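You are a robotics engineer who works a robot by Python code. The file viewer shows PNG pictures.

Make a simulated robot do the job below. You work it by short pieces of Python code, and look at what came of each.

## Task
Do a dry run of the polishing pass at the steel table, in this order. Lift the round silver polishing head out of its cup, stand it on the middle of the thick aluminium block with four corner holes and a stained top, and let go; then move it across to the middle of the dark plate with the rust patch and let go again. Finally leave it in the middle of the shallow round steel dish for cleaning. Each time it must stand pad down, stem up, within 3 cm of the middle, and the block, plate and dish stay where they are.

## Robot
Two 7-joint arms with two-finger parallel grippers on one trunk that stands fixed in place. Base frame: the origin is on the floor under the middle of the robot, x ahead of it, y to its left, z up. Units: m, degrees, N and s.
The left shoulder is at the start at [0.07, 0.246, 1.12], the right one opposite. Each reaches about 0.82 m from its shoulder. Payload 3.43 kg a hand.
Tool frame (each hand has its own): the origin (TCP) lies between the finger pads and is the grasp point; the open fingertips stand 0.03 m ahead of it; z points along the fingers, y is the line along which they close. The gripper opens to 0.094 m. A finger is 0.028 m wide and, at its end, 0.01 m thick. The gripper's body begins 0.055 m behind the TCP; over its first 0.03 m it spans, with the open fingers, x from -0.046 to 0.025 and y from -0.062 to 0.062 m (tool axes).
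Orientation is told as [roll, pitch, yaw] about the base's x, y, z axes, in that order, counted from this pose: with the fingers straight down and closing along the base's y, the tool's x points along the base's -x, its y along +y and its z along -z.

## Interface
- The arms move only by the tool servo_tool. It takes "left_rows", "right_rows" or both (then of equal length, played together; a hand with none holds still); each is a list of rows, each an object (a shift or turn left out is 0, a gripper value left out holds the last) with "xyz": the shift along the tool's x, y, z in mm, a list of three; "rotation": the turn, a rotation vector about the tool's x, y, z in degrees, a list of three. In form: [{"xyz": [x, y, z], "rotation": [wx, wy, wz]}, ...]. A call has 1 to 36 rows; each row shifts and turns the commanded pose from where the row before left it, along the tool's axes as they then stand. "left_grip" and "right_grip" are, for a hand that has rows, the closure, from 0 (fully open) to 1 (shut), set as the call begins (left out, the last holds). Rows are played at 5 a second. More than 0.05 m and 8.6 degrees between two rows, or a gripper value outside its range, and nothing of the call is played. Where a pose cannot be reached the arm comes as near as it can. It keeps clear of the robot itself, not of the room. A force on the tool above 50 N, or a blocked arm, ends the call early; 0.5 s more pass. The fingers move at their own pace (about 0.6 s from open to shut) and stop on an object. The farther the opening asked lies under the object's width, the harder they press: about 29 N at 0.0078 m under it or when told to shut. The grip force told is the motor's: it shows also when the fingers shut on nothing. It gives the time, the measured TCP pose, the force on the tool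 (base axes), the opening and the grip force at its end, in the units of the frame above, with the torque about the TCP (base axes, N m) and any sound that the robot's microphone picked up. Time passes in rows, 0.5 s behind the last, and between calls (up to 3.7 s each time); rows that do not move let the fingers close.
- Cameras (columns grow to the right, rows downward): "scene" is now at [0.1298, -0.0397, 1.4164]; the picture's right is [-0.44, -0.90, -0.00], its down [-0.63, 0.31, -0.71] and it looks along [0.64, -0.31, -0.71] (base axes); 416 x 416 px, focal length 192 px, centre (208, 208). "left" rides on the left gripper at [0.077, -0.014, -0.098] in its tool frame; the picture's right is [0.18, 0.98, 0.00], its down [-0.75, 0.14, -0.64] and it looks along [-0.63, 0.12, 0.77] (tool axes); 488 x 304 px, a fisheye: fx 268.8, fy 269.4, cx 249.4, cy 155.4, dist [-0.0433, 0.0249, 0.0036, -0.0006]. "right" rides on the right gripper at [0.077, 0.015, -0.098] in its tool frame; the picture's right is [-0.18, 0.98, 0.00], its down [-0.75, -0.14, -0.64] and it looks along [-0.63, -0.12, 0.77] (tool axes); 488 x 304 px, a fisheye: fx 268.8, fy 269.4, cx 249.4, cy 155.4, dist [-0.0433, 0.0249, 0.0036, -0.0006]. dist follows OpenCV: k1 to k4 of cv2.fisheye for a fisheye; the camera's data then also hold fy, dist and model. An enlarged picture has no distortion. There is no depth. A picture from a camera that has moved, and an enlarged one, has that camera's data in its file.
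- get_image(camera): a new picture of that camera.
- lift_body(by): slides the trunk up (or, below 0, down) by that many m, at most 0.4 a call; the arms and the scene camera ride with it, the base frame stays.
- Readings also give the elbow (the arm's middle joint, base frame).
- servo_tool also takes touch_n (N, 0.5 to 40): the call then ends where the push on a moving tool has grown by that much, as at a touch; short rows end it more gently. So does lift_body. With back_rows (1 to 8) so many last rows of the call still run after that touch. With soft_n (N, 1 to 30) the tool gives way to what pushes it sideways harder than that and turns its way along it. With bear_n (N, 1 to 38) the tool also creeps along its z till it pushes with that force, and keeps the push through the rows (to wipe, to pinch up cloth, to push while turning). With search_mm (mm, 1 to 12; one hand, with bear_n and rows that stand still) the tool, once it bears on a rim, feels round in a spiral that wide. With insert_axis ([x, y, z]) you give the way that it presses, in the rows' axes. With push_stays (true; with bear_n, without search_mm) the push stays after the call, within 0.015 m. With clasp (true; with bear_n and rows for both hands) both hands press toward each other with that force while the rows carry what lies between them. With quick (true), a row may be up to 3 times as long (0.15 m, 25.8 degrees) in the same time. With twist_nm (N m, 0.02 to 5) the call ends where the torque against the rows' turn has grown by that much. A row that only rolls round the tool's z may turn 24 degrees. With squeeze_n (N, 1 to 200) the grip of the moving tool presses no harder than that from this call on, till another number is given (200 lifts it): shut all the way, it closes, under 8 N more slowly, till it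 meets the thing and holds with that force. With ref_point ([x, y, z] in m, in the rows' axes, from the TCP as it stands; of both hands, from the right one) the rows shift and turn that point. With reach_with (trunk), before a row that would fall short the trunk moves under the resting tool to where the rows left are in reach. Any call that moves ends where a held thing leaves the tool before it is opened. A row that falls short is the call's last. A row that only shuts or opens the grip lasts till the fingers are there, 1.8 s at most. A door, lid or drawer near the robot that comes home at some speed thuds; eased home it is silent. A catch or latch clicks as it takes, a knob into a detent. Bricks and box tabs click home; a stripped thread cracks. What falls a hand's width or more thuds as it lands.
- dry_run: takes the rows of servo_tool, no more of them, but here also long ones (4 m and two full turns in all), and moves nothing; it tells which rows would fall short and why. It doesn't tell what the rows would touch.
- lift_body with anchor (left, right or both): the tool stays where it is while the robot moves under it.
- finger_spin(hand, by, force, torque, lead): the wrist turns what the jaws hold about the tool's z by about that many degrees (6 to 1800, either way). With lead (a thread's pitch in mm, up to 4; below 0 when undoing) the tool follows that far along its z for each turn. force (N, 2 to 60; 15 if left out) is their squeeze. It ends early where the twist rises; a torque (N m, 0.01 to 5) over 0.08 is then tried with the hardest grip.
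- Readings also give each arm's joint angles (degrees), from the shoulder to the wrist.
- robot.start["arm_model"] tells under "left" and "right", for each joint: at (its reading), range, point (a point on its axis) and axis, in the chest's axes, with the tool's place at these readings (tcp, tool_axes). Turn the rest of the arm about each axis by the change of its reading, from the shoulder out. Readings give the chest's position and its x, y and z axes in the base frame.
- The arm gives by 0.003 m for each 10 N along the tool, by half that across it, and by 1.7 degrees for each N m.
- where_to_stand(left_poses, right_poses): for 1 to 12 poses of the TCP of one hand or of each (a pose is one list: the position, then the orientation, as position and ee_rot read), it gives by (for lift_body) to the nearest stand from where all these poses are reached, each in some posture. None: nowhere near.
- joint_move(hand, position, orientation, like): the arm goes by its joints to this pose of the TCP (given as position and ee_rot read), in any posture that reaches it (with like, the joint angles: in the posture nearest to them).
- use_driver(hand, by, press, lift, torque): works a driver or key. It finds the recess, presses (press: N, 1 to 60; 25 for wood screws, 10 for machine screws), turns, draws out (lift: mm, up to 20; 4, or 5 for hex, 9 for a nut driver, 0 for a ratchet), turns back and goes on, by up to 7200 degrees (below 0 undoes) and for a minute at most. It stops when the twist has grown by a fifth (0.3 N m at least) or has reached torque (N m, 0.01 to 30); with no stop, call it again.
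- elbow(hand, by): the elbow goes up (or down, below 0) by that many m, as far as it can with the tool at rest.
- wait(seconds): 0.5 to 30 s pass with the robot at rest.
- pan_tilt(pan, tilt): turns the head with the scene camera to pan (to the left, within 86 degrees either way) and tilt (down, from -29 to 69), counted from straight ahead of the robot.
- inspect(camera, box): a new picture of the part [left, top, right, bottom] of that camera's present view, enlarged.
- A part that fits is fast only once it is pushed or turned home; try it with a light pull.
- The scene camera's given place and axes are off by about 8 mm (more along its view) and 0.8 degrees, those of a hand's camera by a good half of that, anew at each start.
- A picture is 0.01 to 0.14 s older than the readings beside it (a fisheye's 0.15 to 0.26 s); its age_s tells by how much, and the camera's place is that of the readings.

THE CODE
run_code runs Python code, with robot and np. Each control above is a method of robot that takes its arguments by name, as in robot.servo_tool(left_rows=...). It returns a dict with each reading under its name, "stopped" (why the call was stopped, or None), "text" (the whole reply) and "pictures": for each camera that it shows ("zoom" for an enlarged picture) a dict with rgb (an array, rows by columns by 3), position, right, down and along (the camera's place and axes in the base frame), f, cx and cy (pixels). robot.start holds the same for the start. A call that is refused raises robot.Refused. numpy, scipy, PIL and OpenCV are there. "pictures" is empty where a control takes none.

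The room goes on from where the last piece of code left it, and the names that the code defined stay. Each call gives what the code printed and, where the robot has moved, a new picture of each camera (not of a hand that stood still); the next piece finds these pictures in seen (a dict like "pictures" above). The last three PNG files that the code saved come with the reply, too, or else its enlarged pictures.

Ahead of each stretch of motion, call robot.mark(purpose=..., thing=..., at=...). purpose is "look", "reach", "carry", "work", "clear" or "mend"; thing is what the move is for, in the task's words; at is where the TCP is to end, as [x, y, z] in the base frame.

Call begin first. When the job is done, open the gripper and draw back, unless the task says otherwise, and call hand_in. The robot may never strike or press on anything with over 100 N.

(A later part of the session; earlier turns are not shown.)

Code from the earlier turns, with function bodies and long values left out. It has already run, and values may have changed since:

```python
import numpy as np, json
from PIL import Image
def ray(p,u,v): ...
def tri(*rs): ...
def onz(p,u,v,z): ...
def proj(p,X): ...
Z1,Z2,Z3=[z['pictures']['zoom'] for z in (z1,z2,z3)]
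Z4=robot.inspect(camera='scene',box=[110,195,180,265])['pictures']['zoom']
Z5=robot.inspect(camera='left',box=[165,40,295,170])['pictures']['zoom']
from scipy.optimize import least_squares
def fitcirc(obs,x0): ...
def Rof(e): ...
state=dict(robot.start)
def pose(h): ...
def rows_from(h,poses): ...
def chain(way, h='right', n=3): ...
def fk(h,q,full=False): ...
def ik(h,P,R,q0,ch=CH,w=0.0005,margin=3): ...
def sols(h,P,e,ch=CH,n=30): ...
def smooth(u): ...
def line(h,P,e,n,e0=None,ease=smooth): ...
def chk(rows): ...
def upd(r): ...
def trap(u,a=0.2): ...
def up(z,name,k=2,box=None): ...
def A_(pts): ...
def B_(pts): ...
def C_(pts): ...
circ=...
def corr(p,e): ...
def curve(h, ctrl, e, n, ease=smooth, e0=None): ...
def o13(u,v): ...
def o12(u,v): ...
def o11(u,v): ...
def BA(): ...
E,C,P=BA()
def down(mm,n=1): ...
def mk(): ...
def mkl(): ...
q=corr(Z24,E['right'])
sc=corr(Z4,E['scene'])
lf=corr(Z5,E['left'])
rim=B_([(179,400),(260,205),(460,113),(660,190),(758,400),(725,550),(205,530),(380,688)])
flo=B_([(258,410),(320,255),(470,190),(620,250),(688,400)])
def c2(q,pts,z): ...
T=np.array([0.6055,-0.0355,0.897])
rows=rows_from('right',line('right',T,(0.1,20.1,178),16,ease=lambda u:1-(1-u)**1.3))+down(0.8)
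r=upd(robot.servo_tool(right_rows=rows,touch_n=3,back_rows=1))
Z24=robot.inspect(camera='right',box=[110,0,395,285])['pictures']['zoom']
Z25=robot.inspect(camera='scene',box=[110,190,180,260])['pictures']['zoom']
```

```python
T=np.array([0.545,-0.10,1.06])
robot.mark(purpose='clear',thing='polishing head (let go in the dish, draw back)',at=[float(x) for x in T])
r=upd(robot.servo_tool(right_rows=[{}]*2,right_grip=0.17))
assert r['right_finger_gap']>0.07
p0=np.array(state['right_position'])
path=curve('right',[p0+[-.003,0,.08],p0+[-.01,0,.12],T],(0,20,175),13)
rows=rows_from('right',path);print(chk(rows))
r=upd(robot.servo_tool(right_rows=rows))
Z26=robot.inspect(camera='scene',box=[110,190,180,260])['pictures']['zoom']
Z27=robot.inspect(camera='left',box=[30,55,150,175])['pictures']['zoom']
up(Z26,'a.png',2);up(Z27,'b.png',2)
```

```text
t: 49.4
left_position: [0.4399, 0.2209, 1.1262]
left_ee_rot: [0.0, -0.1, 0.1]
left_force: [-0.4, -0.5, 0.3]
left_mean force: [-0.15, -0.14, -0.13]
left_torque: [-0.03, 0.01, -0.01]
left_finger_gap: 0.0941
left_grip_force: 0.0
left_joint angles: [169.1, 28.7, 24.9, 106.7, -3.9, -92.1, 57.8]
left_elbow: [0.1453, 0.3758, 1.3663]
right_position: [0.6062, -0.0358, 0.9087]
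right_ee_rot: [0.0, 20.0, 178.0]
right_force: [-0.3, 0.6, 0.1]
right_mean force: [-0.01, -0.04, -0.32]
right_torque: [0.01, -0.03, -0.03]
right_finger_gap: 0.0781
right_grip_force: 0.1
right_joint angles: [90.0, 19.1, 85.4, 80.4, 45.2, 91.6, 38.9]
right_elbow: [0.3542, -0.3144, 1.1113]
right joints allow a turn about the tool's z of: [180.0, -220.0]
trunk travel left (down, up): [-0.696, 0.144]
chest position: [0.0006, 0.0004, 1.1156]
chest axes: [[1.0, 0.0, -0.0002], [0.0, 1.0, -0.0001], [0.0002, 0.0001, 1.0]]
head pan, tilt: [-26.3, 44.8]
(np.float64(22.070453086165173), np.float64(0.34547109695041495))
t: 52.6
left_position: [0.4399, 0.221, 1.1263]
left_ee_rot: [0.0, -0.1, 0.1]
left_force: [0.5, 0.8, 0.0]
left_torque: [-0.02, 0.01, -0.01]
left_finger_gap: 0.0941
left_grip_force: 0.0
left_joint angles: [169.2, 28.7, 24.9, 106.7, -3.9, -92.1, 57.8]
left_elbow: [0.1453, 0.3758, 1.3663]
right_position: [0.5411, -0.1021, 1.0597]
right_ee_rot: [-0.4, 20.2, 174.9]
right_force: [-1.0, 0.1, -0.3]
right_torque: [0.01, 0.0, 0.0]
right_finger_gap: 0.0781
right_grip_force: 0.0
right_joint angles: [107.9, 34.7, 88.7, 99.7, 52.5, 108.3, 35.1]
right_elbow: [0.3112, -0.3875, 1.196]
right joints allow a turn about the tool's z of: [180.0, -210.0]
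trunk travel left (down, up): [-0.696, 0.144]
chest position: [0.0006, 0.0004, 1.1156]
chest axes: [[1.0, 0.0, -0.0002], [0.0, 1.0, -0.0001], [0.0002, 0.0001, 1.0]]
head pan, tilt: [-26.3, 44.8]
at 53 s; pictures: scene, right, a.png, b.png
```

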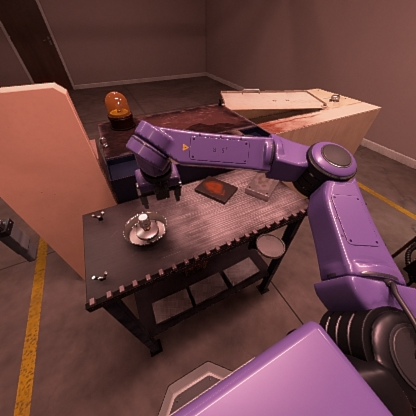

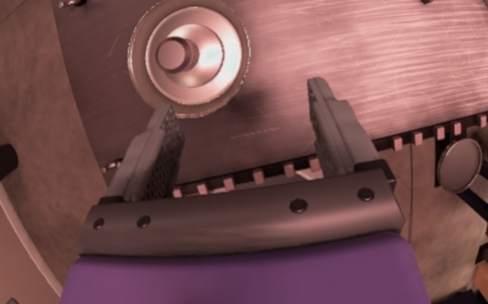

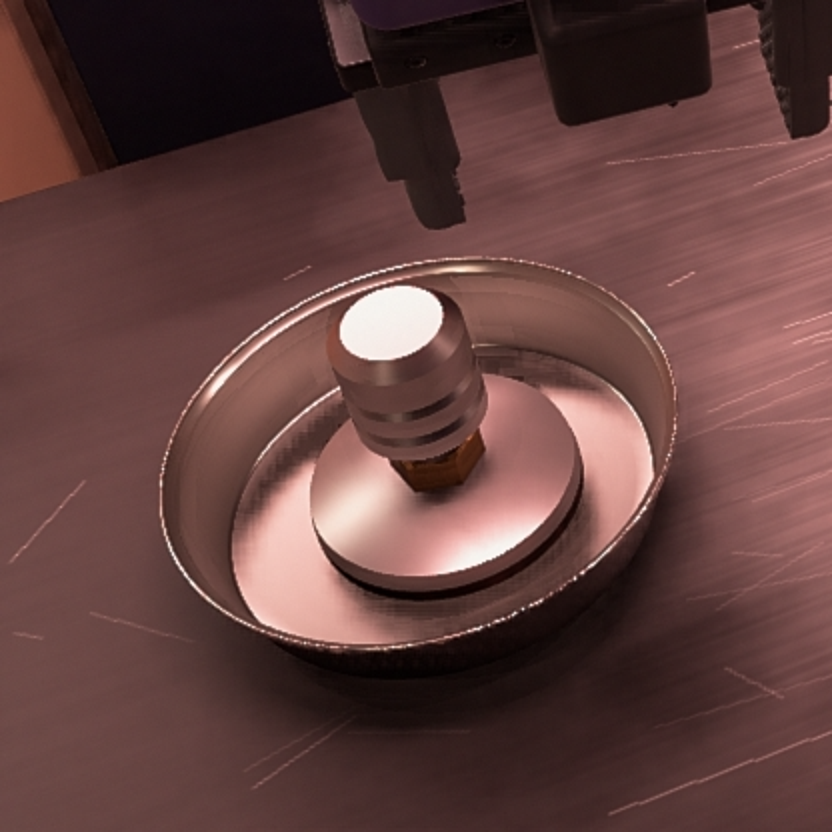

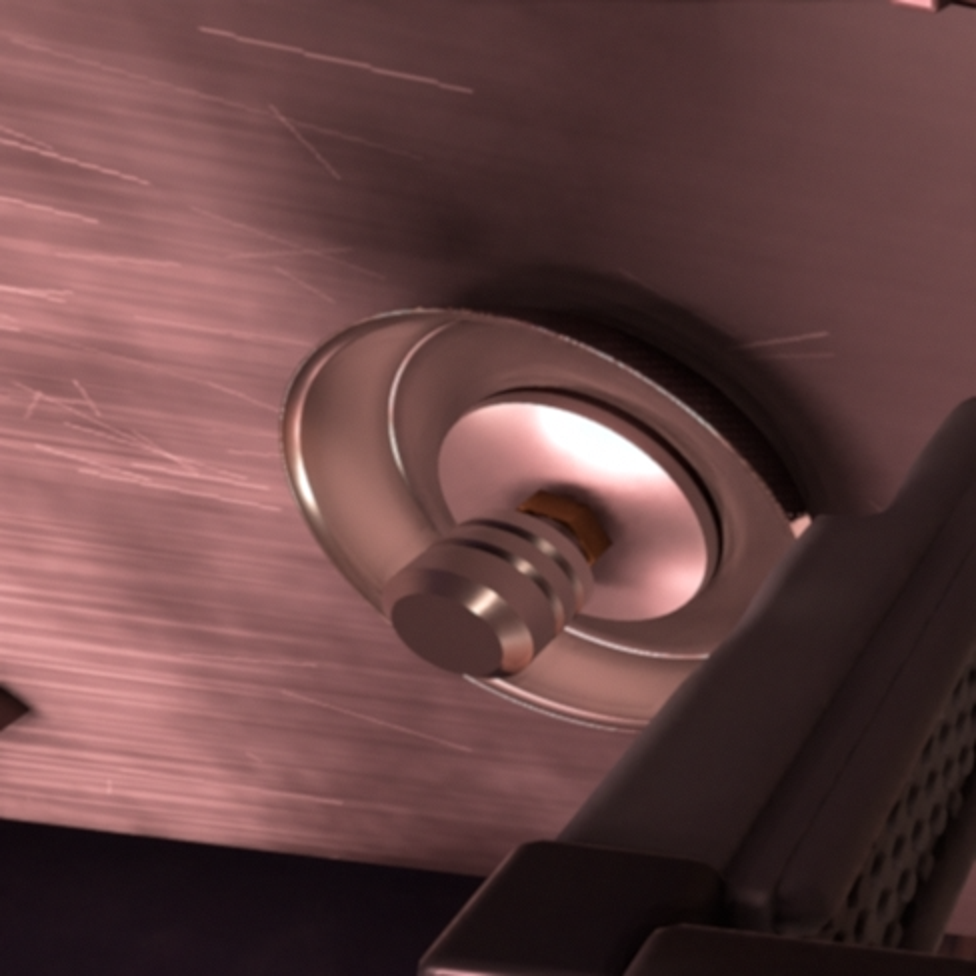

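```python
q=corr(Z26,E['scene'])
hd=c2(q,B_([(311,500),(345,556),(420,576),(520,548),(578,460),(500,375)]),0.855+0.011)
rm=c2(q,B_([(161,500),(200,392),(300,305),(470,258),(600,290),(677,410),(640,520),(520,615),(370,649),(220,610)]),0.8835)
print('head',hd,'dish',rm,'offset',np.linalg.norm(hd[:2]-rm[:2]),'dish at start',c2(corr(Z4,E['scene']),circ['drim'][1][0][2],0.8835))
Z28=robot.inspect(camera='scene',box=[185,150,295,220])['pictures']['zoom']
Image.fromarray(np.hstack([Z2['rgb'],Z28['rgb']])).resize((1664,832)).save('a.png')
```

```text
head [ 0.6116 -0.041   0.0392] dish [ 0.6107 -0.0378  0.0741] offset 0.0032960332892180335 dish at start [ 0.6111 -0.0371  0.0742]
at 53 s; pictures: a.png
```

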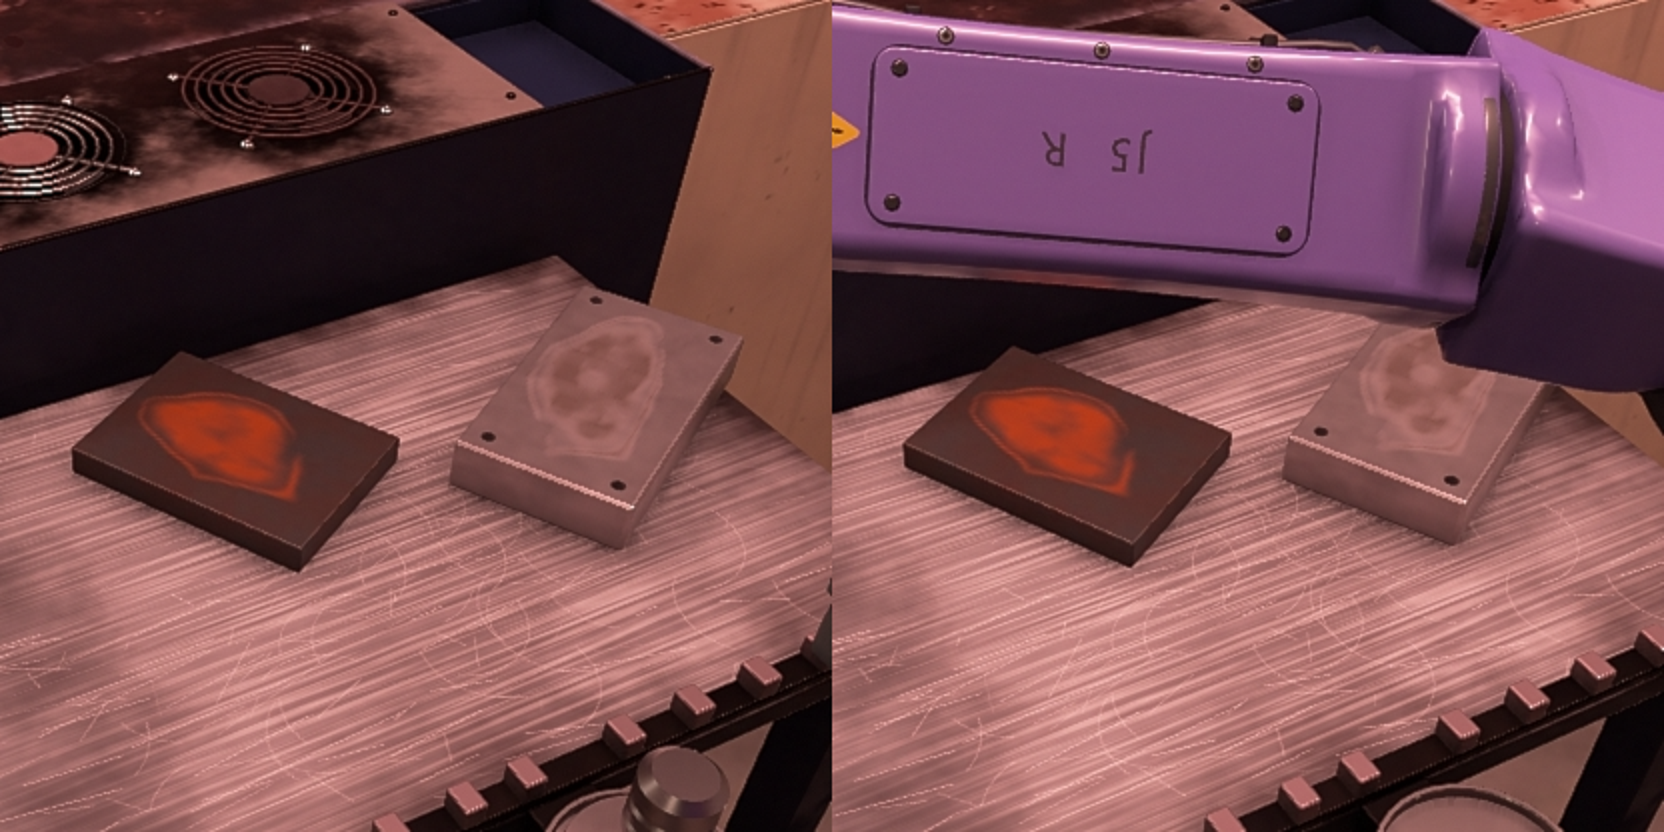

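Request:
hand_in()

```text
Handed in.
```

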